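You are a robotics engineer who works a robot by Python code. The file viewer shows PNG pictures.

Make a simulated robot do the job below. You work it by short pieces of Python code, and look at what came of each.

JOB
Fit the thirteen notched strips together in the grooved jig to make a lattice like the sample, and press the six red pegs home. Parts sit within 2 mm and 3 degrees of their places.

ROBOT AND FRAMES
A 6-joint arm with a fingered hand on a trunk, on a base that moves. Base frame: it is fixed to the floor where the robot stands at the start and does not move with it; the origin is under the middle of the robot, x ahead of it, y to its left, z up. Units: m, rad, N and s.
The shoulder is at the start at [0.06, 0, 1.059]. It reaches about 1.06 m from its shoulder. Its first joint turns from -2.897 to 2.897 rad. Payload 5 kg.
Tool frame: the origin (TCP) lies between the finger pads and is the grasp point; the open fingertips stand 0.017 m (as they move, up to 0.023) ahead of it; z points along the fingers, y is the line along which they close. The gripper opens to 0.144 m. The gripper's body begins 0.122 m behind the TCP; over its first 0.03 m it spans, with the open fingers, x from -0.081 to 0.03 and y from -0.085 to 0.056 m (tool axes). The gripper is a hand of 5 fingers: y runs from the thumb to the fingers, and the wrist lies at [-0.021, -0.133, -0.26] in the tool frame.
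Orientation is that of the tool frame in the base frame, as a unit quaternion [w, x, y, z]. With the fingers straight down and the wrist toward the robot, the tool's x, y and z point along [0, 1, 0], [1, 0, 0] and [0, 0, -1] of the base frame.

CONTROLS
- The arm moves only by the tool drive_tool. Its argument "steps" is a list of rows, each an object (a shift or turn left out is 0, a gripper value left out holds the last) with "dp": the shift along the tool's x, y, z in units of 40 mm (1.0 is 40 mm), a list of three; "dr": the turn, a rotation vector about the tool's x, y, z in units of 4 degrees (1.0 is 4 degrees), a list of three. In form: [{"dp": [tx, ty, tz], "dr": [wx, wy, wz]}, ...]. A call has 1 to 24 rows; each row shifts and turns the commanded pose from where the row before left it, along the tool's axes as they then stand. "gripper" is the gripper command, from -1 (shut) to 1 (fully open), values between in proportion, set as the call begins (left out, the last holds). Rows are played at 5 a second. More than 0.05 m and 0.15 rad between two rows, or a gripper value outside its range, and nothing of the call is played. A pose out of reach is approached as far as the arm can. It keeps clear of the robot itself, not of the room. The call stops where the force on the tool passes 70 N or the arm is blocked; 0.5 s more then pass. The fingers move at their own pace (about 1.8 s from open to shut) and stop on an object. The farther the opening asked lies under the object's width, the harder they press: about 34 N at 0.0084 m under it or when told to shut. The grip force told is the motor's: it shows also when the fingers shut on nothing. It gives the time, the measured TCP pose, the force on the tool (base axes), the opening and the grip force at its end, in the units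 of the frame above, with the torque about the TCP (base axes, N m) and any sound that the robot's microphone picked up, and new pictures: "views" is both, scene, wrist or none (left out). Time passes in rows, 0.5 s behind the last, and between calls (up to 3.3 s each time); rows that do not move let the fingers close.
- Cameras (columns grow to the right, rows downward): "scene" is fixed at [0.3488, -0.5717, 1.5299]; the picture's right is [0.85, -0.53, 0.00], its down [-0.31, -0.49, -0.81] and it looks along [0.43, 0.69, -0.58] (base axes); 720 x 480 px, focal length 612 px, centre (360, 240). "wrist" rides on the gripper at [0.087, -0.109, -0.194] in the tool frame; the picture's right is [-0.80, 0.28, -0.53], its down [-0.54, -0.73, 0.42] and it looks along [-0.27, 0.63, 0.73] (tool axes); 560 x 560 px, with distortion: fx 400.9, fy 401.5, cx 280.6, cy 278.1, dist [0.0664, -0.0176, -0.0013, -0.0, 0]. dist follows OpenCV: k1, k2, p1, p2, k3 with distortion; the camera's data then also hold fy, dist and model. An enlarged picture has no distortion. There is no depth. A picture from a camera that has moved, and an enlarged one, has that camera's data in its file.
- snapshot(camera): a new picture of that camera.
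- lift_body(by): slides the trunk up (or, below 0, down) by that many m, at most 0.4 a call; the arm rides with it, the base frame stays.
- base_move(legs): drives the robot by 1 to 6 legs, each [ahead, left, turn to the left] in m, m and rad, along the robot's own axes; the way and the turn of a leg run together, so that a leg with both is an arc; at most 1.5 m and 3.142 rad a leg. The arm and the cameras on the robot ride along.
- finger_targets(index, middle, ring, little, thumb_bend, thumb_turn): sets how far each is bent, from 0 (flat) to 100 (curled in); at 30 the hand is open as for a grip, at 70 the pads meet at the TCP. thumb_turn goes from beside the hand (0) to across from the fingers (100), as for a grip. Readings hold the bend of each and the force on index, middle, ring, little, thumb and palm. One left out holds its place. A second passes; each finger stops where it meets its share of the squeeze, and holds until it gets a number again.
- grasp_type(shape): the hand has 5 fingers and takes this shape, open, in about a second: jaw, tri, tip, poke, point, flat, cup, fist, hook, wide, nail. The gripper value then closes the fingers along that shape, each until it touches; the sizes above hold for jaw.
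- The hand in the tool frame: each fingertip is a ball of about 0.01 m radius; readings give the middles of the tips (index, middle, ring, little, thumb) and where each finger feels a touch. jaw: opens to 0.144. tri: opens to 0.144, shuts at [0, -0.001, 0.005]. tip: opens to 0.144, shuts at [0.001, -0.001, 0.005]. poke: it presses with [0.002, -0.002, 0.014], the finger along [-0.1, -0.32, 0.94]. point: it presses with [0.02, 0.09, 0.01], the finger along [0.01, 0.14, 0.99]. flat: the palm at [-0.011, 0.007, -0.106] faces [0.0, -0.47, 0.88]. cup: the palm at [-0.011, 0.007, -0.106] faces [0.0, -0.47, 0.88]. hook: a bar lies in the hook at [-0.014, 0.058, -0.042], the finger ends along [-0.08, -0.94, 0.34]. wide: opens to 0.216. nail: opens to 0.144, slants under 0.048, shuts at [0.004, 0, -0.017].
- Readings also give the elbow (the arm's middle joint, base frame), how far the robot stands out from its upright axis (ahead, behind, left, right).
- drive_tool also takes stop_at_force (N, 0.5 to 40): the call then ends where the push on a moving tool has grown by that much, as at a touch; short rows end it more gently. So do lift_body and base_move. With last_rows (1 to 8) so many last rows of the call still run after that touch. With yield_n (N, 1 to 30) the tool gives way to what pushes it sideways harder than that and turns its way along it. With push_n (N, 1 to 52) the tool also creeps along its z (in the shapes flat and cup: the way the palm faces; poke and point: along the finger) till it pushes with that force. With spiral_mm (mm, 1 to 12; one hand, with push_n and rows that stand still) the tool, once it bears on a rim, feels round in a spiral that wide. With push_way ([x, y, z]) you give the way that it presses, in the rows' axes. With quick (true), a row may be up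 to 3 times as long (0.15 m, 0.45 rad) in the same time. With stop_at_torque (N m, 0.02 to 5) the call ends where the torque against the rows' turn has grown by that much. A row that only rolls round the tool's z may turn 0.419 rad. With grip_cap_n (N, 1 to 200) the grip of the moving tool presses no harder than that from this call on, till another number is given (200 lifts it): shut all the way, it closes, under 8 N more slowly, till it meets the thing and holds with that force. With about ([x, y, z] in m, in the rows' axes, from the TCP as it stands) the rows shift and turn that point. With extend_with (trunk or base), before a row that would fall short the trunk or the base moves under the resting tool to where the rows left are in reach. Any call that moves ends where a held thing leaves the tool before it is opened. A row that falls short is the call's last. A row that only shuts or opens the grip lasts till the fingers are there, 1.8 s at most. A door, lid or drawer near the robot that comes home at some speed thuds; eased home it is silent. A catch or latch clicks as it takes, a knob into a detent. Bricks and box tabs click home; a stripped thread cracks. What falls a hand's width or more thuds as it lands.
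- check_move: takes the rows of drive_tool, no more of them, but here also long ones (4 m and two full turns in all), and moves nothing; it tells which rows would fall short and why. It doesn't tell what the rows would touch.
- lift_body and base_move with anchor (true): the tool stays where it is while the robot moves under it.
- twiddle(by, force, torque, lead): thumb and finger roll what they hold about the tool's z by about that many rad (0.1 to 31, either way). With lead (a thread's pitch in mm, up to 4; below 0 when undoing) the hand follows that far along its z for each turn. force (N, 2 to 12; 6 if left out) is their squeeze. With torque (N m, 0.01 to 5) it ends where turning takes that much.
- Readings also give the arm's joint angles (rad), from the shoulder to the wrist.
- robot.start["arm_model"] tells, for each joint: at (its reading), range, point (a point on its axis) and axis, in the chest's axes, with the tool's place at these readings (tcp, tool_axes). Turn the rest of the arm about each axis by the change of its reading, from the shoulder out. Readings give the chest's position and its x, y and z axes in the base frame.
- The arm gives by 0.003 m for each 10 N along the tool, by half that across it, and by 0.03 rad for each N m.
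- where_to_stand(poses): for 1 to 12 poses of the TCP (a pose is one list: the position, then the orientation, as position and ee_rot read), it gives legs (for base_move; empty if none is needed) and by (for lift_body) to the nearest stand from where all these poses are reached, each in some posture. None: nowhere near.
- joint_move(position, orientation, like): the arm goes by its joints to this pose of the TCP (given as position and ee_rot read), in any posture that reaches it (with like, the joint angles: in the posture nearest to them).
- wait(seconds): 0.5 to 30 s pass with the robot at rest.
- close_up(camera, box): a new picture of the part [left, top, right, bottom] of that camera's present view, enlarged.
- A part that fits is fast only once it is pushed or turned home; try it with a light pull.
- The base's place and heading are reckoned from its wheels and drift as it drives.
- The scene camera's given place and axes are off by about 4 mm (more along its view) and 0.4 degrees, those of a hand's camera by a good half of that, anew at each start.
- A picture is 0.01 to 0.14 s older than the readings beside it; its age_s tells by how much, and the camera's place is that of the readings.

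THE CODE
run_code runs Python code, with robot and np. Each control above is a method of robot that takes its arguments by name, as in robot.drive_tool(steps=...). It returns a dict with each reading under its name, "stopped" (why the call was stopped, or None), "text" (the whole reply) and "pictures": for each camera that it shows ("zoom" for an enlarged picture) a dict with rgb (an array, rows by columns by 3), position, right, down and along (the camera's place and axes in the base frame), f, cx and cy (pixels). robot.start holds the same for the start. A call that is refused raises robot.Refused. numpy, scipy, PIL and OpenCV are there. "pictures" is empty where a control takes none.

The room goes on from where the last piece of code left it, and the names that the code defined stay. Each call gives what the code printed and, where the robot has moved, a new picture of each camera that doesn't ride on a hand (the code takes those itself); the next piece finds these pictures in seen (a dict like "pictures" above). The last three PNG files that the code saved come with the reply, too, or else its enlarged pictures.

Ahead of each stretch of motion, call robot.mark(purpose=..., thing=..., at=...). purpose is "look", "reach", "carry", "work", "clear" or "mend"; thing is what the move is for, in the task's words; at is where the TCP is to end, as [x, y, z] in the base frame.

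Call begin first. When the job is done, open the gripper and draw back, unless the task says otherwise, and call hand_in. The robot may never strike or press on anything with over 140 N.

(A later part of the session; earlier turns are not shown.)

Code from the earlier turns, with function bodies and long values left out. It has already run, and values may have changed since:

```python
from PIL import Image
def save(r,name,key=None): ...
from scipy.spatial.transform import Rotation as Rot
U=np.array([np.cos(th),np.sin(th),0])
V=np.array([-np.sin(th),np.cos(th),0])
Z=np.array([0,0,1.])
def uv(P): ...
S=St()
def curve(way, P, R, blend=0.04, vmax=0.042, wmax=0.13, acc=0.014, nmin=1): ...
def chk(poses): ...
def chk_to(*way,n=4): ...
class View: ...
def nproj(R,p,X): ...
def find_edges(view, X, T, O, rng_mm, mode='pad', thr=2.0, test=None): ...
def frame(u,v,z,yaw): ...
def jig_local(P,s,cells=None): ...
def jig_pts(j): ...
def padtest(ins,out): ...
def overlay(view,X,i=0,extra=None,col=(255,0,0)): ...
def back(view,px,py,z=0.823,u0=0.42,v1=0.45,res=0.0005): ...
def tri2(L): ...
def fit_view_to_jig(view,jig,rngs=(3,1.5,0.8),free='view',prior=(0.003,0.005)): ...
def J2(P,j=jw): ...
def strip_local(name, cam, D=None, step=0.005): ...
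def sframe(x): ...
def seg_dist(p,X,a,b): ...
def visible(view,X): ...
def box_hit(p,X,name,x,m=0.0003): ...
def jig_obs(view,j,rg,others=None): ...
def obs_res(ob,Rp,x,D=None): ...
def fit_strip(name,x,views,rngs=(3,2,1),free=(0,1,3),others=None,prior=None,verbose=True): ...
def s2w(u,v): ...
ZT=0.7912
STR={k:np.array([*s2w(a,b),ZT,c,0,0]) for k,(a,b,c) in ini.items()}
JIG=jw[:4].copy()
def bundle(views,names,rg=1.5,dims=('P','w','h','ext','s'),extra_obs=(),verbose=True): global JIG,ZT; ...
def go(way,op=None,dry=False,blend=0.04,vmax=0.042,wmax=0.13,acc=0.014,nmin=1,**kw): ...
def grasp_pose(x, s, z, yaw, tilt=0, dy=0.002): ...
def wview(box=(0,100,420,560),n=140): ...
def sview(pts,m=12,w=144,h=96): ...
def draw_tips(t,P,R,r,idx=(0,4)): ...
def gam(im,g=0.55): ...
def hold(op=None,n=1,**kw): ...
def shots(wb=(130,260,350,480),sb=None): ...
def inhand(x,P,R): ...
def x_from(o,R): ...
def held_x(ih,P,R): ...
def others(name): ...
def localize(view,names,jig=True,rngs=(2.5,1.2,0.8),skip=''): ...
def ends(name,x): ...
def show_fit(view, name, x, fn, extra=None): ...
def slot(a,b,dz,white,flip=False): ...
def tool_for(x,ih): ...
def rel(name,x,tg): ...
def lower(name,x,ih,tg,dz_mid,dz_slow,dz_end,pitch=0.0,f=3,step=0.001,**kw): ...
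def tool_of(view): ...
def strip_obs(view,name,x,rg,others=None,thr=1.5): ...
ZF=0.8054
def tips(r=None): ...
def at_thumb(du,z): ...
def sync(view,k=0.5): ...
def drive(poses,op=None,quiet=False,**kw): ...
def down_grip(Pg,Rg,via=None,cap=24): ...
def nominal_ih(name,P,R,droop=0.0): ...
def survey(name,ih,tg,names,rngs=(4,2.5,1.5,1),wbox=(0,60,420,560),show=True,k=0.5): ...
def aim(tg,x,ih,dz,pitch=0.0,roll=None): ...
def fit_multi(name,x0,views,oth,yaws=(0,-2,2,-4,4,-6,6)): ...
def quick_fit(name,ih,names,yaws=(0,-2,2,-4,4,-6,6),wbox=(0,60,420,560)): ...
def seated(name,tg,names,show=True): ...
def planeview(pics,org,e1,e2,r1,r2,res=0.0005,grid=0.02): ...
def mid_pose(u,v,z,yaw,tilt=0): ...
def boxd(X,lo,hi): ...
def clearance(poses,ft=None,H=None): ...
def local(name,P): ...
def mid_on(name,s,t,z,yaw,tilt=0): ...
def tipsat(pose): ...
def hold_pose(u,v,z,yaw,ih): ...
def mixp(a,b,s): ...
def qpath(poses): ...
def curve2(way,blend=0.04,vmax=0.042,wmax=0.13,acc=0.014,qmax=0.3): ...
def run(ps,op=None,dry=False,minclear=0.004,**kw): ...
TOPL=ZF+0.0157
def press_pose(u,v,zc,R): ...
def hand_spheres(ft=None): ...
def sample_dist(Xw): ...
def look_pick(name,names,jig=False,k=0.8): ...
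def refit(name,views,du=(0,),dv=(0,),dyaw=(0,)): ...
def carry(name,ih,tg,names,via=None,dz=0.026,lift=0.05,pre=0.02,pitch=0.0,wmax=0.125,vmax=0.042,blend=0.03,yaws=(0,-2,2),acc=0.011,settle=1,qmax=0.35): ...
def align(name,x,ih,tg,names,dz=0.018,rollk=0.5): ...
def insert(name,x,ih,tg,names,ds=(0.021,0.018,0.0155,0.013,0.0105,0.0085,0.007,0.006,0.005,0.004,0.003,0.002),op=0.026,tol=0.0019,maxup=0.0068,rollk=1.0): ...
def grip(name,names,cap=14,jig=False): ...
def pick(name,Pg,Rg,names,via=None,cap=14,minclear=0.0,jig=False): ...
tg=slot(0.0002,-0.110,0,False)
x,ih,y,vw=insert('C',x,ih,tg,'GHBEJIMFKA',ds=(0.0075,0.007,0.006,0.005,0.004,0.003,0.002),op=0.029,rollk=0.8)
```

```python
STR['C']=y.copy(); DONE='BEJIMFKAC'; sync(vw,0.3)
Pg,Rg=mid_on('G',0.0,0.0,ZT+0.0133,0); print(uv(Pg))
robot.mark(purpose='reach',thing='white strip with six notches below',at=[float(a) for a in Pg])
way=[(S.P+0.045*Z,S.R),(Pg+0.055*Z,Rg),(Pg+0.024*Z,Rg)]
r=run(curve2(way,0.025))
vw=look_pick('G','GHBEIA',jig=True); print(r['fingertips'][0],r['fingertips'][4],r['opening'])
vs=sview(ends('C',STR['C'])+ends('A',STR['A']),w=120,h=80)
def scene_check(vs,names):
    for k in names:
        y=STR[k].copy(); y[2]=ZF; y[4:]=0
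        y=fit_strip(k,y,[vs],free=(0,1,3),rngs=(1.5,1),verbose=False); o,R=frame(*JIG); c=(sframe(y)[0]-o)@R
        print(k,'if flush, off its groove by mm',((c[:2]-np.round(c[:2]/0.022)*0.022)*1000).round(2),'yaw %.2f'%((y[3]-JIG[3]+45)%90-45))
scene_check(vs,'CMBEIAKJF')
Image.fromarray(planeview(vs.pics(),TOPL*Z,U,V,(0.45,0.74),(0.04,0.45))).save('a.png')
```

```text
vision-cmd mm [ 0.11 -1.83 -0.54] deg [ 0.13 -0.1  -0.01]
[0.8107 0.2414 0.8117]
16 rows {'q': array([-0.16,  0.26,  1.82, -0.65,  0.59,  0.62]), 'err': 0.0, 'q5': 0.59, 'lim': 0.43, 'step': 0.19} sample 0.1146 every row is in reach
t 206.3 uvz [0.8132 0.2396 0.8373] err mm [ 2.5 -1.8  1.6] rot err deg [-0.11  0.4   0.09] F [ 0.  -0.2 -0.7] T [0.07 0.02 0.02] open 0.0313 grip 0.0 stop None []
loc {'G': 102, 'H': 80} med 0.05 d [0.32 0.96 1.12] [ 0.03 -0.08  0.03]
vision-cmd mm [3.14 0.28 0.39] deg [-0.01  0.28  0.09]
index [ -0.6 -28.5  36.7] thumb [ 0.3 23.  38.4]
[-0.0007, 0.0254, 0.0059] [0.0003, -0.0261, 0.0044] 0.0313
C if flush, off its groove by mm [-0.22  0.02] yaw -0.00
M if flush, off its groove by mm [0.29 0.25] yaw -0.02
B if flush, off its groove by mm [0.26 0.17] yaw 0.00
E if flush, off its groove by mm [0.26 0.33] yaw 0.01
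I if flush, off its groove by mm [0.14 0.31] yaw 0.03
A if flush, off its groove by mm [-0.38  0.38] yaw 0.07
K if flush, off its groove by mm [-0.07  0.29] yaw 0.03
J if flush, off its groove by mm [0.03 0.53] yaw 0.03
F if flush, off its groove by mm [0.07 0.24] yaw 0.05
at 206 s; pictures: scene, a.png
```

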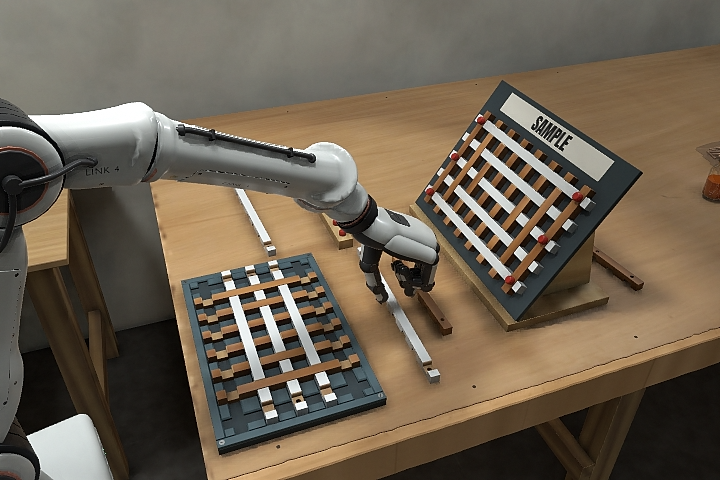

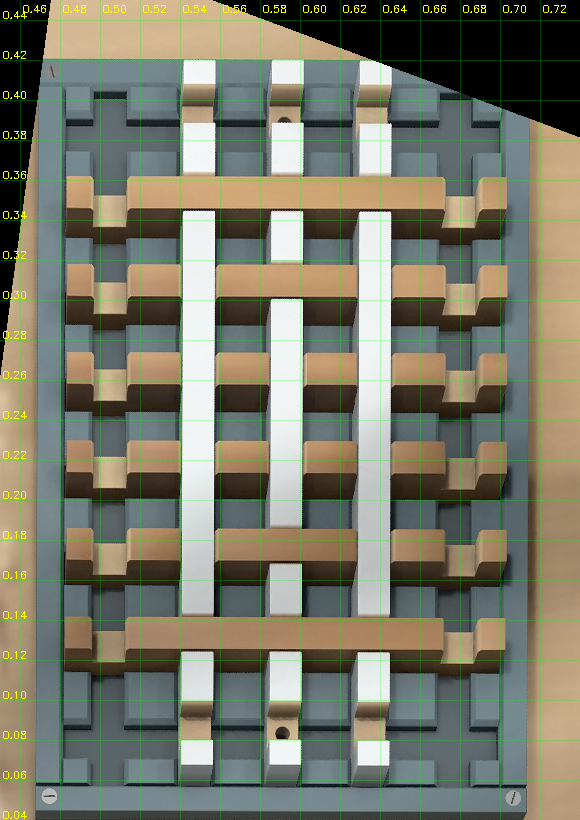

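```python
ih=pick('G',Pg,Rg,'GHIA',jig=True,cap=13); print(ih)
tg=slot(0.088,0,0,True)
robot.mark(purpose='carry',thing='white strip with six notches below to the far row',at=[float(a) for a in tool_for(tg,ih)[0]])
x,ih=carry('G',ih,tg,'HBEJIMFKAC',lift=0.055,pre=0.016,blend=0.02,vmax=0.028,acc=0.008,settle=3)
```

```text
13 rows {'q': array([-0.16,  0.29,  1.85, -0.7 ,  0.53,  0.71]), 'err': 0.0, 'q5': 0.53, 'lim': 0.72, 'step': 0.02} sample 0.1091 every row is in reach
t 208.6 uvz [0.8082 0.2416 0.8123] err mm [-2.5  0.2  0. ] rot err deg [-0.24 -0.1   0.09] F [0.2 0.  0.6] T [ 0.    0.   -0.03] open 0.0253 grip 7.8 stop stopped in row 9: the force on the tool changed by as much as was asked; the commanded pose now lies on the row's line, as far along as the tool got []
touch [[0.0009, 0.0081, 0.0044], None, None, None, [0.0011, -0.0083, 0.0023]]
loc {'G': 39, 'H': 73} med 0.08 d [ 1.08 -0.34 -0.39] [-0.15  0.06 -0.02]
vision-cmd mm [-2.09  0.48 -0.85] deg [-0.3  -0.12  0.09]
index [  0.9 -14.2  14.4] thumb [ 0.6 20.2 15.6]
t 209.3 uvz [0.8073 0.2413 0.8136] err mm [-2.4 -0.3  1.7] rot err deg [-0.08 -0.04  0.05] F [-0.1  0.5  1.7] T [-0.    0.02 -0.02] open 0.0186 grip 13.0 stop None []
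[[0.0017, 0.0076, 0.0044], None, None, None, [0.0003, -0.0076, 0.0034]] [8.6, 0.0, 0.0, 0.0, 8.9, 0.0]
loc {'H': 74} med 0.04 d [0.22 0.43 0.15] [ 0.05 -0.03  0.08]
G [ 0.8092  0.2424  0.7934 88.5553  0.      0.    ] [(87, 0.04)]
vision-cmd mm [-0.79 -0.   -0.27] deg [-0.02 -0.12  0.04]
(array([0.0009, 0.0003, 0.0182]), array([[ 1.    , -0.0088, -0.0029],
       [-0.0088, -1.    ,  0.0033],
       [-0.0029, -0.0032, -1.    ]]))
strip to sample 0.154
13 rows {'q': array([-0.28, -0.07,  2.18, -0.77,  0.62,  0.79]), 'err': 0.0, 'q5': 0.54, 'lim': 0.39, 'step': 0.08} sample 0.119 every row is in reach
t 212.1 uvz [0.6787 0.2411 0.8508] err mm [-2.  -1.5  1.2] rot err deg [-0.08  0.24 -0.47] F [-0.1 -0.7 -0.1] T [ 0.01  0.   -0.01] open 0.0161 grip 12.9 stop None []
loc {'H': 100, 'B': 10, 'E': 20, 'J': 33, 'I': 22, 'M': 9, 'F': 62, 'A': 12, 'C': 8, 'jig': 24} med 0.08 d [ 0.3  -0.02  2.69] [-0.03  0.16  0.  ]
best 161 of 183 [ 0.6781  0.2421  0.8321 91.1492  0.0009  2.1624]
off target (along, across, up) mm: end0 [-1.32 -1.33 26.75] end1 [-1.43  7.15 26.74] roll 2.16
vision-cmd mm [-2.06 -0.27  1.13] deg [-0.05  0.4  -0.33]
grip 9.7 9.7 ih [-0.2 -0.4 18.6]
at 212 s; pictures: scene, a.png, b.png
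```

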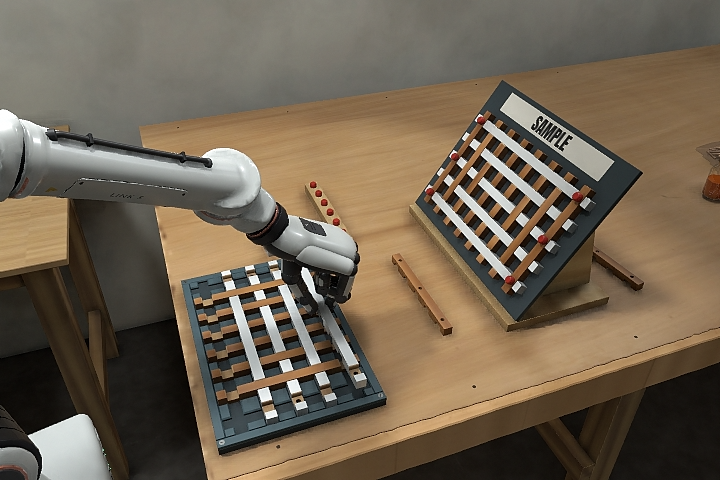

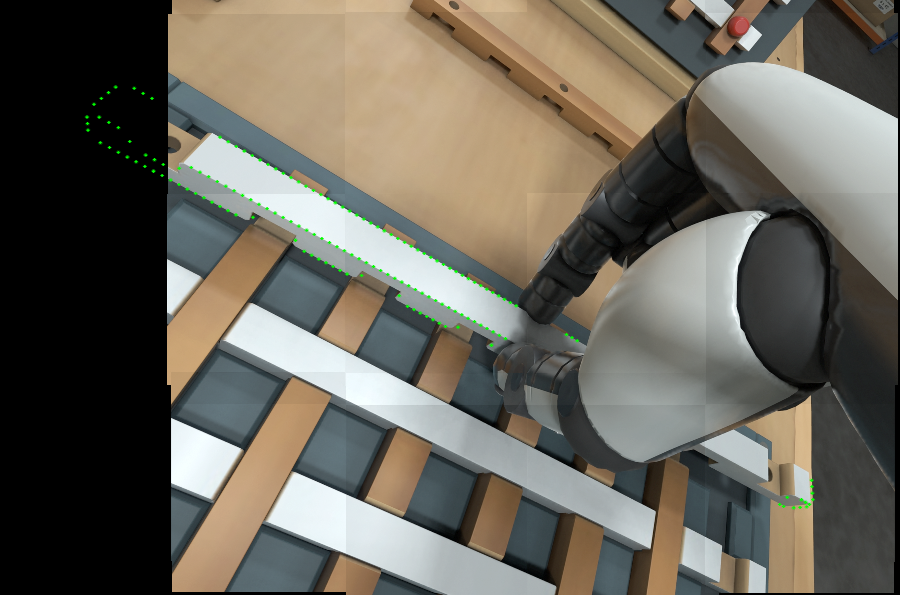

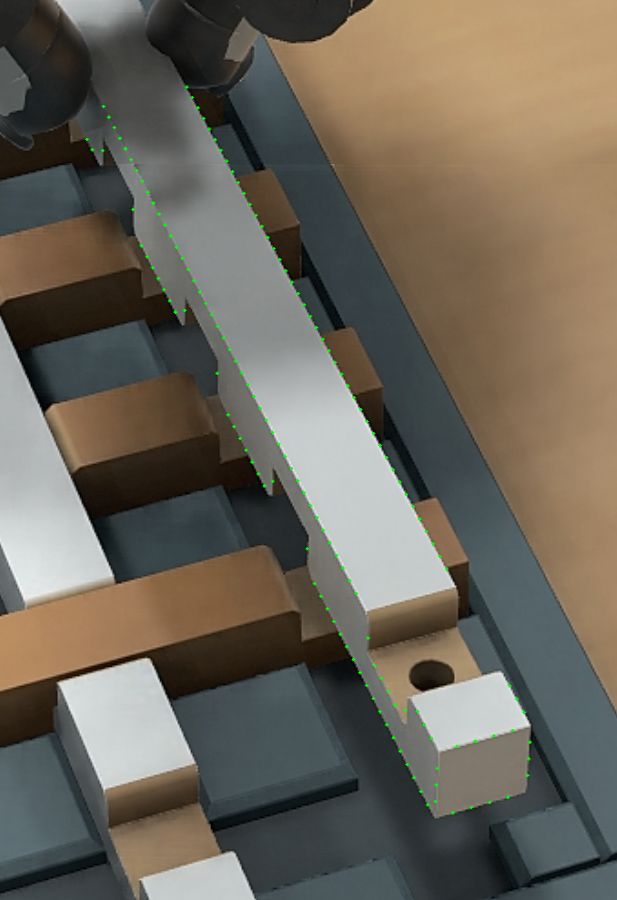

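```python
x,ih,e=align('G',x,ih,tg,'HBEJIMFKAC',dz=0.0175,rollk=0.6)
```

```text
5 rows {'q': array([-0.3 , -0.06,  2.18, -0.84,  0.62,  0.89]), 'err': 0.0, 'q5': 0.62, 'lim': 0.38, 'step': 0.04} sample 0.2477 every row is in reach
t 213.3 uvz [0.681  0.2435 0.8422] err mm [-0.3 -0.2  0.7] rot err deg [-0.03 -0.35  0.42] F [0.2 0.2 0.2] T [ 0.01 -0.01  0.  ] open 0.0161 grip 12.7 stop None []
loc {'H': 98, 'B': 11, 'E': 23, 'J': 30, 'I': 25, 'M': 8, 'F': 61, 'A': 16, 'C': 8, 'jig': 24} med 0.08 d [1.31 0.18 0.5 ] [-0.06  0.21  0.01]
best 164 of 179 [ 0.6812  0.2446  0.8229 89.7929 -0.2351  1.2151]
off target (along, across, up) mm: end0 [ 1.17 -0.18 16.76] end1 [ 1.17 -0.07 18.2 ] roll 1.22
vision-cmd mm [-0.04  0.37  0.37] deg [-0.  -0.1  0.4]
at 213 s; pictures: scene, a.png, b.png
```

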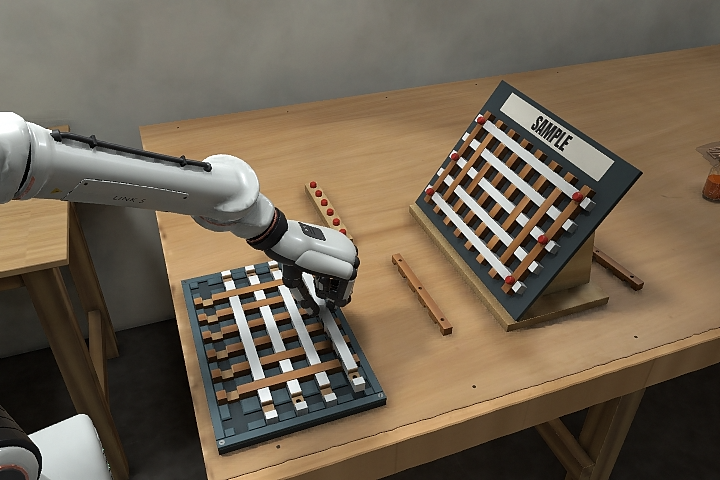

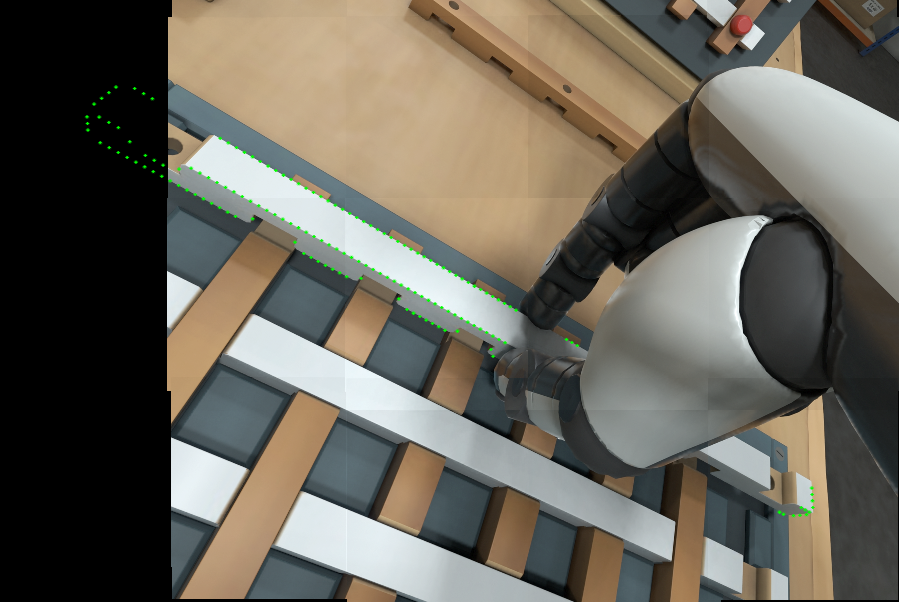

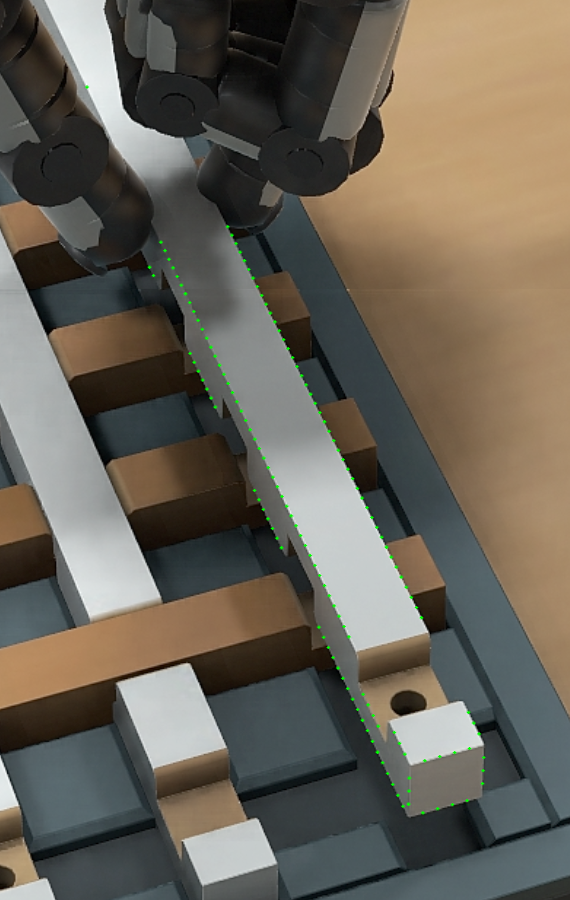

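```python
def insert2(name,x,ih,tg,names,ds=(0.021,0.018,0.0155,0.013,0.0105,0.0085,0.007,0.006,0.005,0.004,0.003,0.002),op=0.028,tol=0.0019,maxup=0.0068,gain=0.8,dyaw=0.0):
    z0=x[2]-tg[2]; d=gain*((tg[0]-x[0])*U+(tg[1]-x[1])*V); Rn=Rot.from_euler('z',dyaw,degrees=True).as_matrix()@S.R
    ps=[(S.P+d+(dz-z0)*Z,Rn) for dz in ds if dz<z0-0.0003]
    r=run(ps,stop_at_force=2.5); print(r['touch'])
    x,ih,vw,vs=quick_fit(name,ih,names,yaws=(0,),wbox=(0,0,420,560)); a,b=rel(name,x,tg); sync(vw,0.5)
    ok=max(abs(a[:2]).max(),abs(b[:2]).max())<tol and (a[2]+b[2])/2<maxup
    if not ok:
        show_fit(vw,name,x,'a.png');show_fit(vs,name,x,'b.png'); print('NOT released'); return x,ih,None,vw
    robot.mark(purpose='clear',thing='the strip just set in',at=[float(c) for c in S.P])
    r=hold(op); y,vw,vs=seated(name,tg,names); return x,ih,y,vw
x,ih,y,vw=insert2('G',x,ih,tg,'HBEJIMFKAC',op=0.027)
```

```text
10 rows {'q': array([-0.3 , -0.04,  2.21, -0.87,  0.58,  0.95]), 'err': 0.0, 'q5': 0.58, 'lim': 0.36, 'step': 0.01} sample 0.2433 every row is in reach
t 215.8 uvz [0.6811 0.2423 0.8286] err mm [-0.  -0.7  0. ] rot err deg [-0.03 -0.28  0.17] F [ 0.3 -0.4 -1.5] T [0.   0.   0.03] open 0.0161 grip 13.5 stop stopped in row 10: the force on the tool changed by as much as was asked; the commanded pose now lies on the row's line, as far along as the tool got []
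[[0.0011, 0.0075, 0.0051], None, None, None, [0.0018, -0.0075, 0.0039]]
loc {'H': 98, 'B': 11, 'E': 23, 'J': 28, 'I': 27, 'M': 8, 'F': 58, 'A': 15, 'C': 6, 'jig': 24} med 0.07 d [ 1.42 -0.17  0.39] [-0.01  0.2  -0.03]
best 135 of 141 [ 0.6814  0.2436  0.8098 89.8215 -1.0097  1.1417]
off target (along, across, up) mm: end0 [ 0.25 -0.47  1.34] end1 [ 0.2  -0.28  7.54] roll 1.14
vision-cmd mm [ 0.4  -0.41  0.29] deg [ 0.04 -0.08  0.18]
t 217.1 uvz [0.6814 0.243  0.8301] err mm [0.  0.3 1.4] rot err deg [-0.05 -0.25  0.08] F [0.7 0.  0.9] T [-0.01  0.05  0.02] open 0.027 grip 0.0 stop None []
loc {'H': 98, 'B': 13, 'E': 21, 'J': 28, 'I': 28, 'M': 8, 'F': 55, 'A': 16, 'C': 6, 'jig': 12} med 0.07 d [ 0.93 -0.54  0.68] [0.03 0.15 0.07]
G [ 0.6811  0.2435  0.8066 89.9226 -0.2699  0.5721] [(67, 0.03), (72, 0.05)]
off target (along, across, up) mm: end0 [ 0.12 -0.5   0.33] end1 [0.11 0.43 1.98] roll 0.57
at 217 s; pictures: scene, a.png, b.png
```

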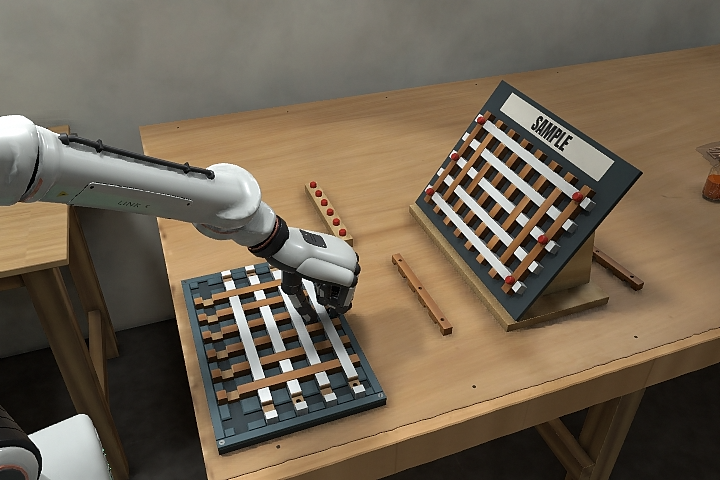

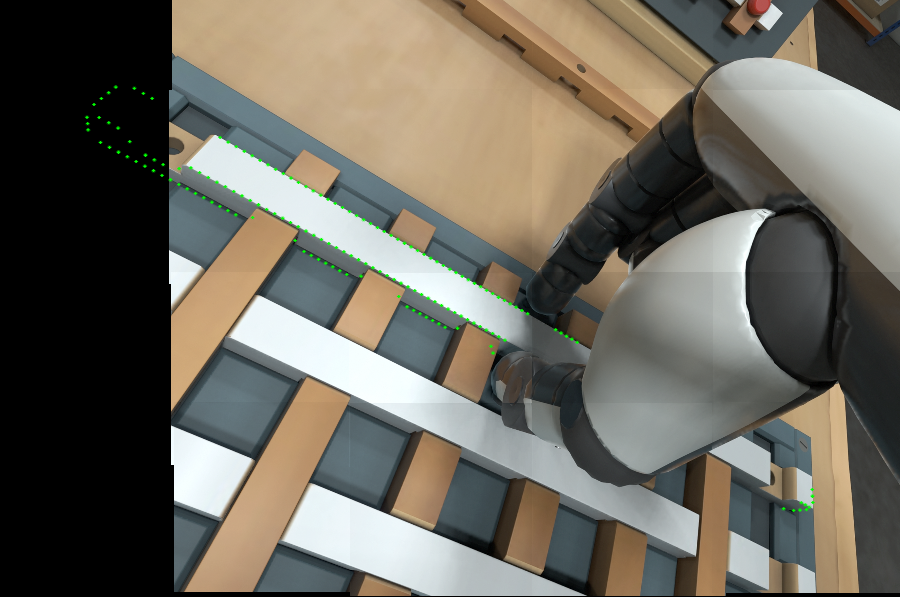

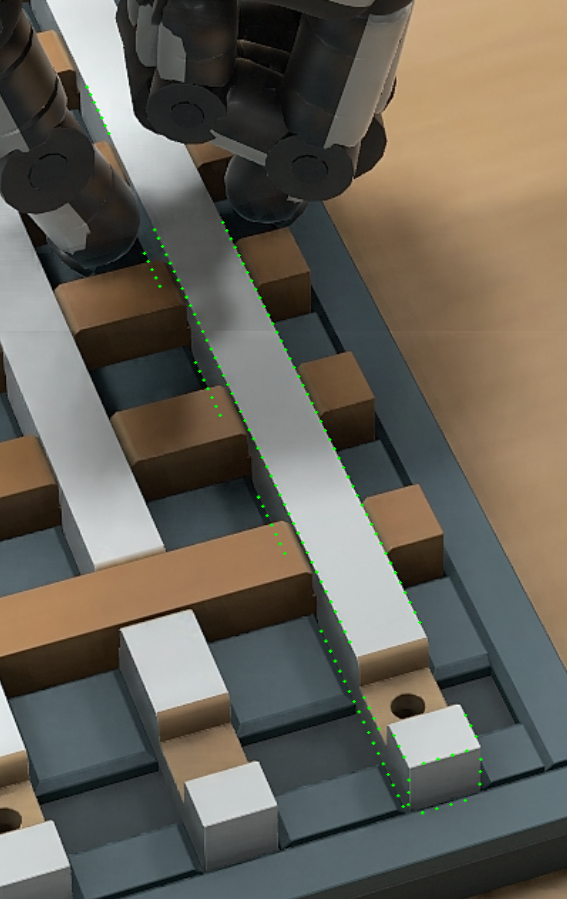

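```python
vz=View('scene',robot.close_up(camera='scene',box=[205,245,325,325])['pictures']['zoom'],None)
Image.fromarray(planeview(vz.pics(),TOPL*Z,U,V,(0.52,0.73),(0.33,0.45),res=0.00025,grid=0.01)).save('a.png')
vz2=View('wrist',robot.close_up(camera='wrist',box=[0,170,140,310])['pictures']['zoom'],None); Image.fromarray(vz2.tiles[0]['rgb']).save('b.png')
```

```text
at 217 s; pictures: a.png, b.png
```

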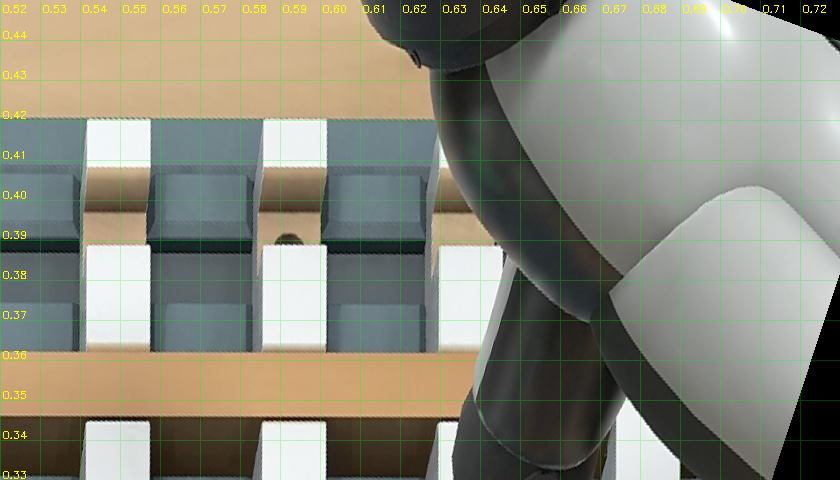

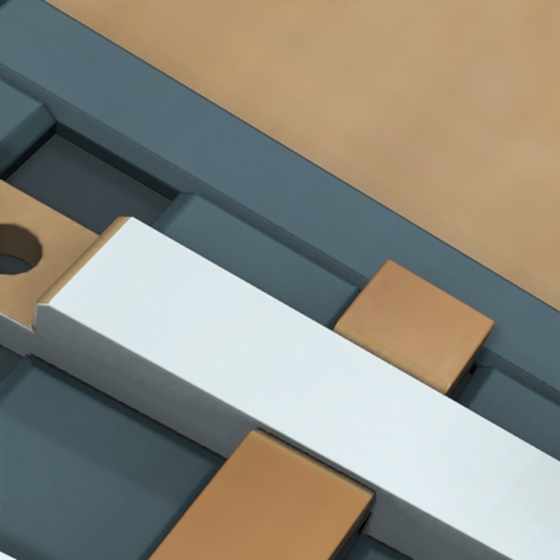

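```python
STR['G']=slot(0.0881,0,0,True); DONE='BEJIMFKACG'; sync(vw,0.3)
STR['D'][0]+=0.001
Pg,Rg=mid_on('D',0.0,0.0,ZT+0.0133,0,-15); print(uv(Pg))
print(chk_to((S.P+0.05*Z,S.R),(Pg,Rg),mid_pose(0.505,0.244,0.87,0,-15),mid_pose(0.505,0.244,0.82,0,-15)))
robot.mark(purpose='reach',thing='last white strip',at=[float(a) for a in Pg])
way=[(S.P+0.045*Z,S.R),(Pg+0.06*Z,Rg),(Pg+0.026*Z,Rg)]
r=run(curve2(way,0.025))
vw=wview((0,0,560,560)); vs=sview(ends('D',STR['D']),m=14,w=120,h=80)
refit('D',[vs,vw],du=(-0.003,0,0.003),dyaw=(-1,0,1)); localize(vw,'D'); sync(vw,0.8)
vs=sview(ends('G',STR['G'])+ends('K',STR['K']),w=120,h=80); scene_check(vs,'GFJKAC')
Image.fromarray(planeview(vs.pics(),TOPL*Z,U,V,(0.45,0.74),(0.04,0.45))).save('a.png'); show_fit(vw,'D',STR['D'],'b.png')
```

```text
vision-cmd mm [ 0.8   0.55 -0.06] deg [ 0.01 -0.08  0.06]
[0.6398 0.6475 0.8116]
('every row is in reach', {'q': array([-0.78, -0.28,  2.45, -1.15,  1.13,  1.08]), 'err': np.float64(0.0), 'q5': np.float64(0.58), 'lim': np.float64(0.12), 'step': np.float64(0.56)})
14 rows {'q': array([-0.93,  0.89,  0.83, -1.18,  1.61,  0.65]), 'err': 0.0, 'q5': 0.58, 'lim': 0.36, 'step': 0.24} sample 0.2454 every row is in reach
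t 220.8 uvz [0.6428 0.6471 0.8383] err mm [ 3.  -0.4  0.7] rot err deg [-0.06 -0.07 -0.2 ] F [-0.1 -0.5 -0.1] T [-0.03 -0.01  0.02] open 0.0253 grip 0.1 stop None []
D 87 of 163 [ 0.6422  0.6458  0.7934 92.8243  0.      0.    ]
loc {'D': 97} med 0.04 d [-0.05 -0.19  0.08] [0.08 0.   0.04]
vision-cmd mm [3.59 0.23 0.7 ] deg [-0.   -0.2  -0.03]
G if flush, off its groove by mm [0.54 0.17] yaw 0.03
F if flush, off its groove by mm [0.15 0.51] yaw 0.04
J if flush, off its groove by mm [0.06 0.51] yaw 0.04
K if flush, off its groove by mm [-0.01  0.31] yaw 0.03
A if flush, off its groove by mm [0.24 0.37] yaw 0.08
C if flush, off its groove by mm [0.33 0.12] yaw 0.05
at 221 s; pictures: scene, a.png, b.png
```

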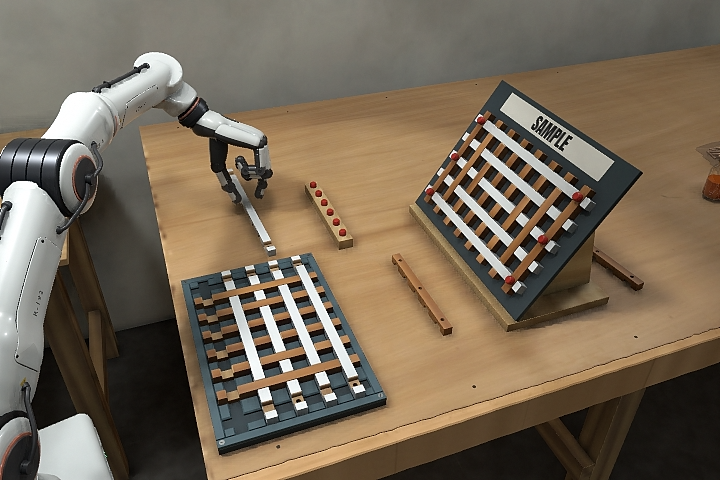

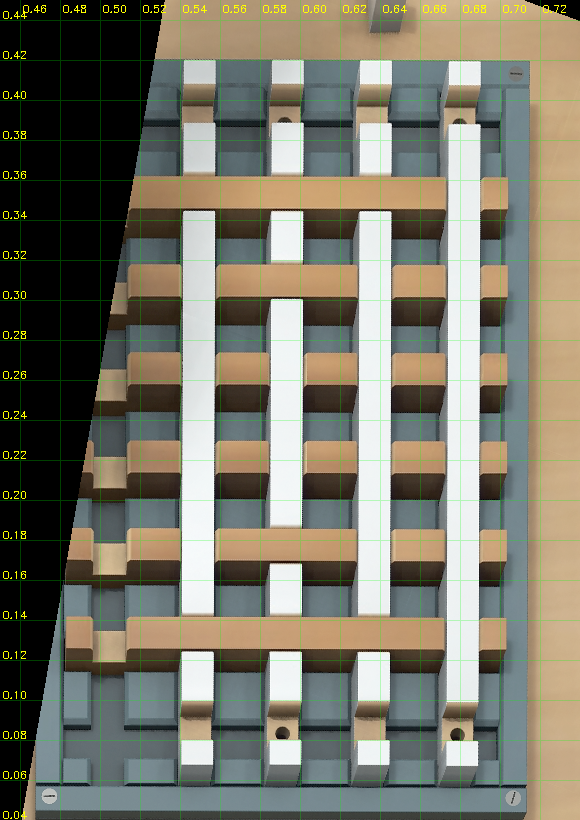

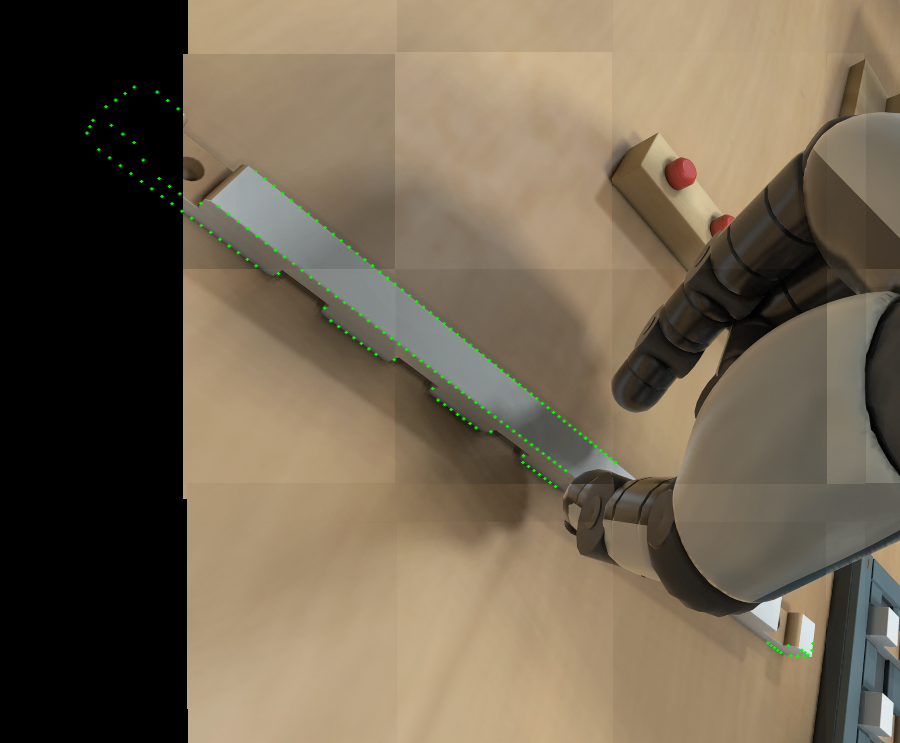

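```python
vs=sview(ends('D',STR['D']),m=14,w=120,h=80); refit('D',[vs],du=(-0.002,0,0.002),dyaw=(-0.5,0,0.5)); localize(vw,'D',rngs=(3,2,1,0.8)); sync(vw,0.8)
Pg,Rg=mid_on('D',0.0,0.0,ZT+0.0133,0,-15)
ps=curve([(Pg+0.012*Z,Rg),(Pg+0.004*Z,Rg)],S.P,S.R,vmax=0.005,acc=0.005,wmax=0.04,blend=0.004)+[(Pg+(0.004-0.001*k)*Z,Rg) for k in range(1,9)]
r=run(ps,stop_at_force=2.5); print('touch',r.get('touch'),r['opening'],r['grasp_force'])
vw=look_pick('D','D',True,k=0.5); assert tool_of(vw)[0][2]<Pg[2]+0.0018
r=hold(0.0,n=1,grip_cap_n=13)
if r['grasp_force']<3: r=hold(None,n=2)
print(r['touch'],r['finger forces']); assert r['grasp_force']>3
vw2_=wview((0,0,420,560)); vw2_.d=vw.d; Pt,Rt=tool_of(vw2_); y=fit_strip('D',STR['D'],[vw2_],rngs=(4,2.5,1.5,1)); ih=inhand(y,Pt,Rt); print(ih)
tg=slot(-0.088,0,0,True)
robot.mark(purpose='carry',thing='last white strip to the near row',at=[float(a) for a in tool_for(tg,ih)[0]])
x,ih=carry('D',ih,tg,'HBEJIMFKACG',lift=0.06,pre=0.018,blend=0.025,vmax=0.034,acc=0.008,settle=3)
```

```text
D 115 of 134 [ 0.6409  0.6463  0.7934 92.7027  0.      0.    ]
loc {'D': 99} med 0.04 d [-0.74  0.35  0.23] [ 0.09  0.08 -0.07]
vision-cmd mm [-0.45  0.41  0.1 ] deg [ 0.01  0.04 -0.12]
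14 rows {'q': array([-0.93,  0.9 ,  0.89, -1.17,  1.55,  0.72]), 'err': 0.0, 'q5': 1.55, 'lim': 0.8, 'step': 0.01} sample 0.2968 every row is in reach
t 223.6 uvz [0.6407 0.6463 0.8131] err mm [-0.2 -1.   0. ] rot err deg [-0.06 -0.07  0.02] F [0.3 0.1 0.9] T [ 0.    0.   -0.02] open 0.0262 grip 0.0 stop stopped in row 11: the force on the tool changed by as much as was asked; the commanded pose now lies on the row's line, as far along as the tool got []
touch [None, None, None, None, [0.0053, -0.0289, 0.0184]] 0.0262 0.0
loc {'D': 101} med 0.03 d [-0.87  0.75 -0.06] [ 0.03  0.08 -0.  ]
vision-cmd mm [-0.59 -0.37 -0.34] deg [ 0.04 -0.07  0.07]
index [ -0.2 -23.3  13.1] thumb [ 0.4 26.1 15.6]
t 224.3 uvz [0.6406 0.6448 0.8137] err mm [-0.  -2.3  0.8] rot err deg [-0.07 -0.21 -0.08] F [0.7 0.2 2.9] T [-0.01 -0.06  0.  ] open 0.0089 grip 2.7 stop None []
t 225.2 uvz [0.6394 0.6467 0.8138] err mm [-1.2 -0.4  0.9] rot err deg [-0.23 -0.23 -0.07] F [-0.7  1.1  1.9] T [ 0.02 -0.02  0.02] open 0.0118 grip 5.5 stop None []
[[0.0024, 0.0087, 0.0077], None, None, None, [-0.0006, -0.0092, 0.0034]] [8.4, 0.0, 0.0, 0.1, 6.8, 0.1]
D [ 0.6379  0.6455  0.7934 93.504   0.      0.    ] [(92, 0.08)]
(array([ 0.0051, -0.0007,  0.0179]), array([[ 0.9656, -0.0121, -0.2597],
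       [-0.0122, -0.9999,  0.0015],
       [-0.2597,  0.0018, -0.9657]]))
strip to sample 0.318
22 rows {'q': array([-0.77, -0.32,  2.41, -1.14,  1.2 ,  1.  ]), 'err': 0.0, 'q5': 1.2, 'lim': 0.15, 'step': 0.2} sample 0.2997 every row is in reach
t 230.4 uvz [0.5036 0.241  0.8515] err mm [-2.1 -2.9  1.5] rot err deg [-0.13 -0.1  -0.19] F [ 0.4 -0.1  0.7] T [-0.04  0.   -0.04] open 0.0107 grip 5.7 stop None []
loc {'H': 126, 'B': 29, 'E': 50, 'J': 54, 'I': 45, 'F': 59, 'K': 53, 'A': 49, 'G': 66, 'jig': 30} med 0.09 d [ 0.99 -0.76  0.25] [0.04 0.08 0.02]
best 173 of 184 [ 0.5031  0.2431  0.831  89.4102  0.3182  2.2554]
off target (along, across, up) mm: end0 [-1.05  3.05 26.56] end1 [-1.06  0.91 24.6 ] roll 2.26
vision-cmd mm [-2.05 -0.75 -0.04] deg [-0.05  0.07 -0.15]
grip 5.5 5.5 ih [ 4.9 -0.6 18.4]
at 230 s; pictures: scene, a.png, b.png
```

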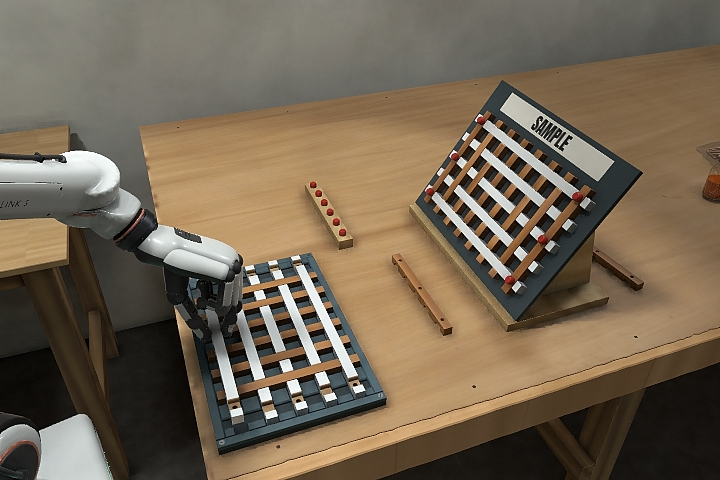

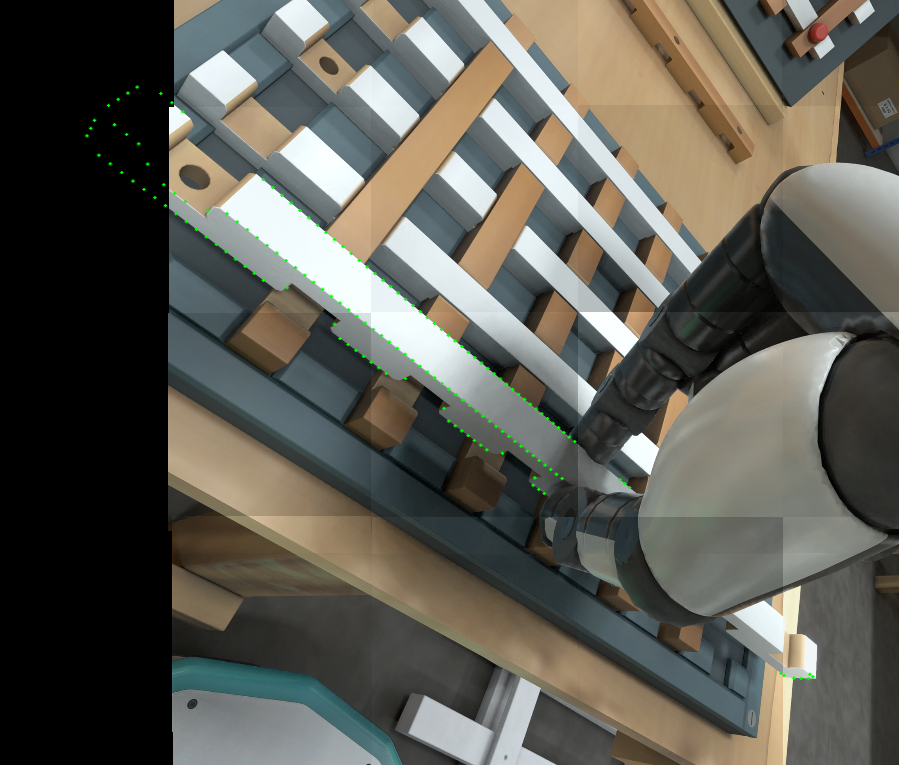

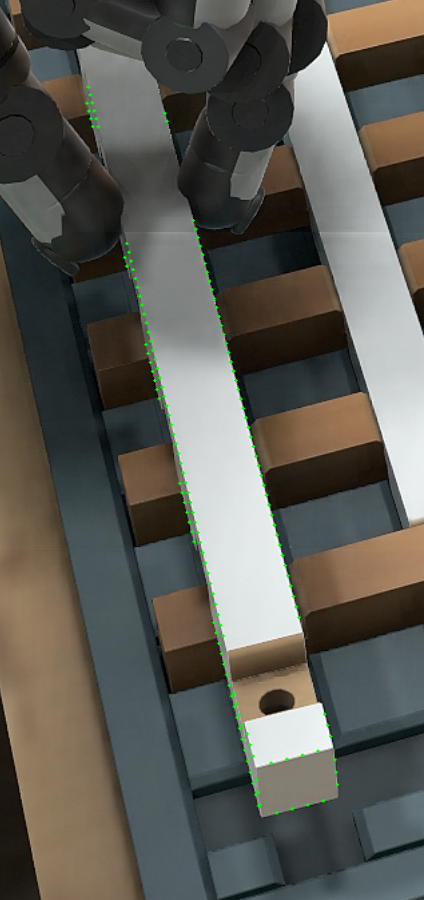

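```python
x,ih,e=align('D',x,ih,tg,'HBEJIMFKACG',dz=0.0175,rollk=0.6)
dy=(tg[3]-x[3]+90)%180-90; print('yaw to go',dy)
if e<0.003: x,ih,y,vw=insert2('D',x,ih,tg,'HBEJIMFKACG',op=0.027,dyaw=0.6*dy if abs(dy)>0.2 else 0)
```

```text
5 rows {'q': array([-0.78, -0.31,  2.43, -1.16,  1.18,  1.05]), 'err': 0.0, 'q5': 1.18, 'lim': 0.13, 'step': 0.02} sample 0.4182 every row is in reach
t 231.8 uvz [0.5059 0.2447 0.8411] err mm [ 0.5  0.6 -0.8] rot err deg [ 0.25 -0.04  0.12] F [ 0.  -0.1 -0.4] T [0.01 0.02 0.01] open 0.0107 grip 6.4 stop None []
loc {'H': 130, 'B': 20, 'E': 48, 'J': 53, 'I': 46, 'F': 58, 'K': 49, 'A': 50, 'G': 61, 'jig': 31} med 0.10 d [ 0.43  0.16 -0.08] [-0.04  0.08 -0.06]
best 168 of 188 [ 0.5052  0.2449  0.822  89.9044 -0.3541  1.4431]
off target (along, across, up) mm: end0 [ 0.74 -0.52 15.52] end1 [ 0.73  0.25 17.69] roll 1.44
vision-cmd mm [ 0.26  0.58 -1.03] deg [0.32 0.1  0.19]
yaw to go -0.1347938324840925
10 rows {'q': array([-0.78, -0.29,  2.46, -1.17,  1.14,  1.1 ]), 'err': 0.0, 'q5': 1.14, 'lim': 0.11, 'step': 0.01} sample 0.4153 every row is in reach
t 234.3 uvz [0.5048 0.2451 0.8301] err mm [-0.6  1.3  0. ] rot err deg [ 0.15 -0.17  0.02] F [ 0.2 -0.1  1.4] T [-0.03 -0.04 -0.01] open 0.0109 grip 8.7 stop stopped in row 10: the force on the tool changed by as much as was asked; the commanded pose now lies on the row's line, as far along as the tool got []
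[[0.0015, 0.0105, 0.009], None, None, None, [0.0009, -0.0074, 0.0032]]
loc {'H': 124, 'B': 16, 'E': 48, 'J': 51, 'I': 52, 'F': 58, 'K': 46, 'A': 55, 'G': 56, 'jig': 45} med 0.09 d [-0.53  0.4   1.02] [ 0.05  0.1  -0.04]
best 157 of 171 [ 0.5047  0.2446  0.811  89.8391  0.4496  1.6181]
off target (along, across, up) mm: end0 [0.51 0.12 7.02] end1 [0.5  0.63 4.26] roll 1.62
vision-cmd mm [-0.53  0.26 -0.05] deg [ 0.2  -0.02  0.09]
t 235.8 uvz [0.5048 0.2452 0.8299] err mm [-0.3  1.2 -0.2] rot err deg [ 0.12 -0.07 -0.04] F [1.8 1.  1.8] T [0.02 0.01 0.02] open 0.0287 grip 3.0 stop None []
loc {'H': 86, 'B': 17, 'E': 53, 'J': 43, 'I': 57, 'F': 47, 'K': 47, 'A': 57, 'G': 39, 'jig': 44} med 0.12 d [-0.81  0.22  1.13] [ 0.1   0.08 -0.03]
D [ 0.5051  0.2444  0.8055 89.7908  0.0137 -0.2164] [(73, 0.01), (81, 0.03)]
off target (along, across, up) mm: end0 [ 0.32 -0.16  0.16] end1 [ 0.32 -0.03  0.08] roll -0.22
at 236 s; pictures: scene, a.png, b.png
```

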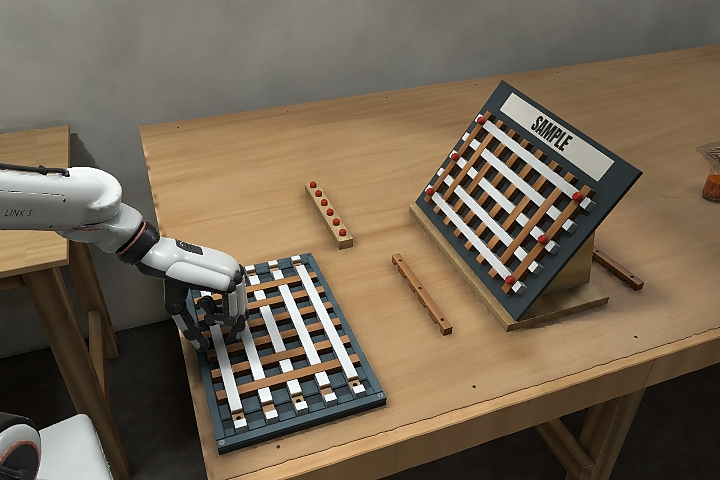

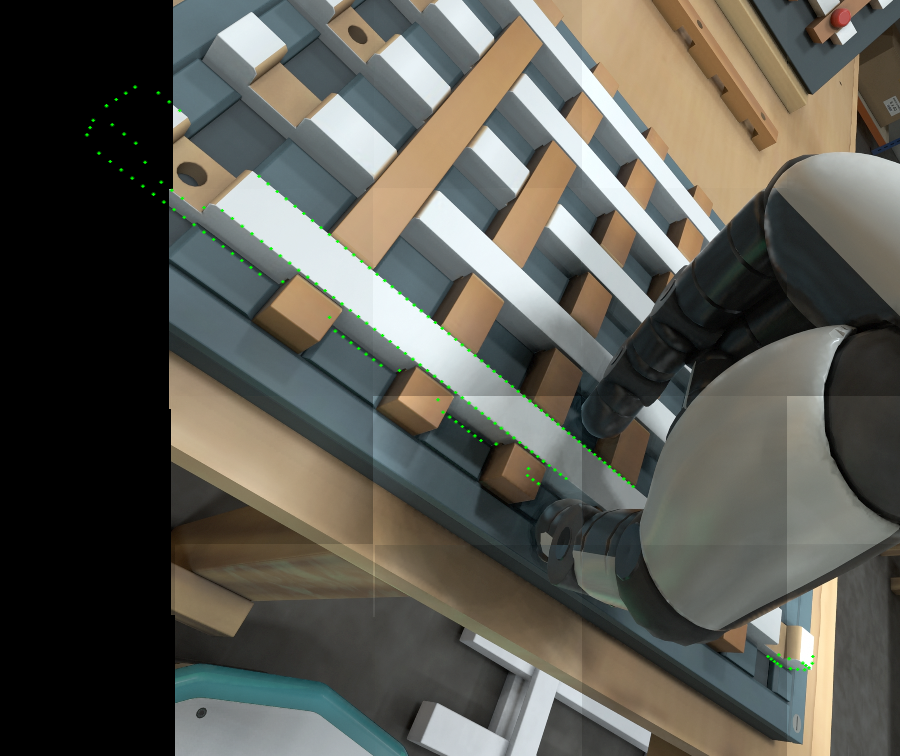

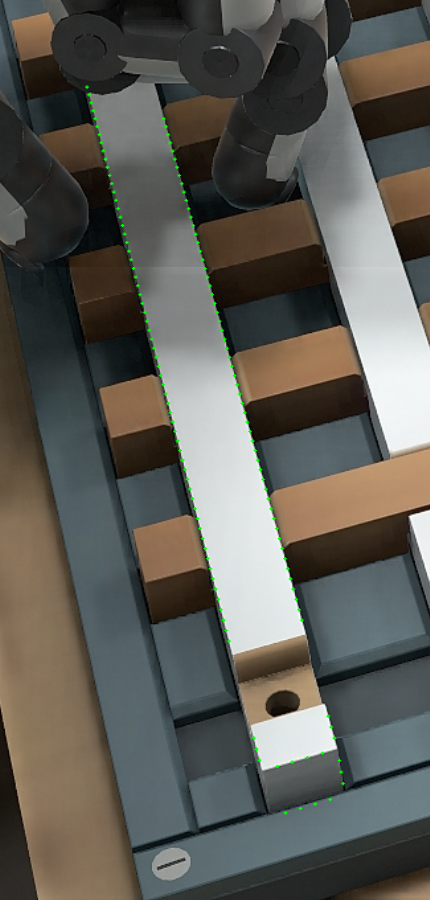

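```python
STR['D']=y.copy(); DONE='BEJIMFKACGD'; sync(vw,0.3)
Pg,Rg=mid_on('H',-0.022,0.0,ZT+0.0133,0); print(uv(Pg))
robot.mark(purpose='reach',thing='brown strip with holes',at=[float(a) for a in Pg])
way=[(S.P+0.045*Z,S.R),(Pg+0.06*Z,Rg),(Pg+0.024*Z,Rg)]
r=run(curve2(way,0.025),op=0.030)
vw=look_pick('H','HG',jig=False); print(r['fingertips'][0],r['fingertips'][4],r['opening'])
vs=sview(ends('G',STR['G'])+ends('D',STR['D']),w=120,h=80); scene_check(vs,'DKJFGAIEBMC')
save(robot.snapshot(camera='wrist'),'a.png');
```

```text
vision-cmd mm [-0.52  0.28 -0.27] deg [0.15 0.01 0.09]
[0.872  0.2404 0.8117]
13 rows {'q': array([-0.11,  0.41,  1.61, -0.54,  0.62,  0.43]), 'err': 0.0, 'q5': 0.62, 'lim': 0.11, 'step': 0.12} sample 0.0616 every row is in reach
t 238.9 uvz [0.8725 0.238  0.8384] err mm [ 0.5 -2.5  2.7] rot err deg [-0.2  -0.43 -0.07] F [0.  0.3 0. ] T [ 0.01 -0.01  0.01] open 0.0304 grip 0.0 stop None []
loc {'H': 82} med 0.06 d [ 0.52  0.51 -1.17] [0.12 0.   0.04]
vision-cmd mm [ 2.06 -0.15  2.36] deg [-0.11 -0.3  -0.01]
index [-22.  -26.2  39.3] thumb [-22.2  23.8  40.6]
[0.0005, 0.0241, 0.0055] [0.0003, -0.0259, 0.0039] 0.0304
D if flush, off its groove by mm [0.04 0.49] yaw 0.01
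K if flush, off its groove by mm [0.35 0.27] yaw 0.00
J if flush, off its groove by mm [0.16 0.51] yaw 0.03
F if flush, off its groove by mm [0.23 0.51] yaw 0.03
G if flush, off its groove by mm [0.5  0.17] yaw 0.01
A if flush, off its groove by mm [0.09 0.56] yaw -0.01
I if flush, off its groove by mm [0.14 0.5 ] yaw -0.02
E if flush, off its groove by mm [0.13 0.45] yaw -0.00
B if flush, off its groove by mm [0.18 0.34] yaw -0.01
M if flush, off its groove by mm [0.17 0.26] yaw -0.01
C if flush, off its groove by mm [0.09 0.18] yaw 0.00
at 239 s; pictures: scene, a.png
```

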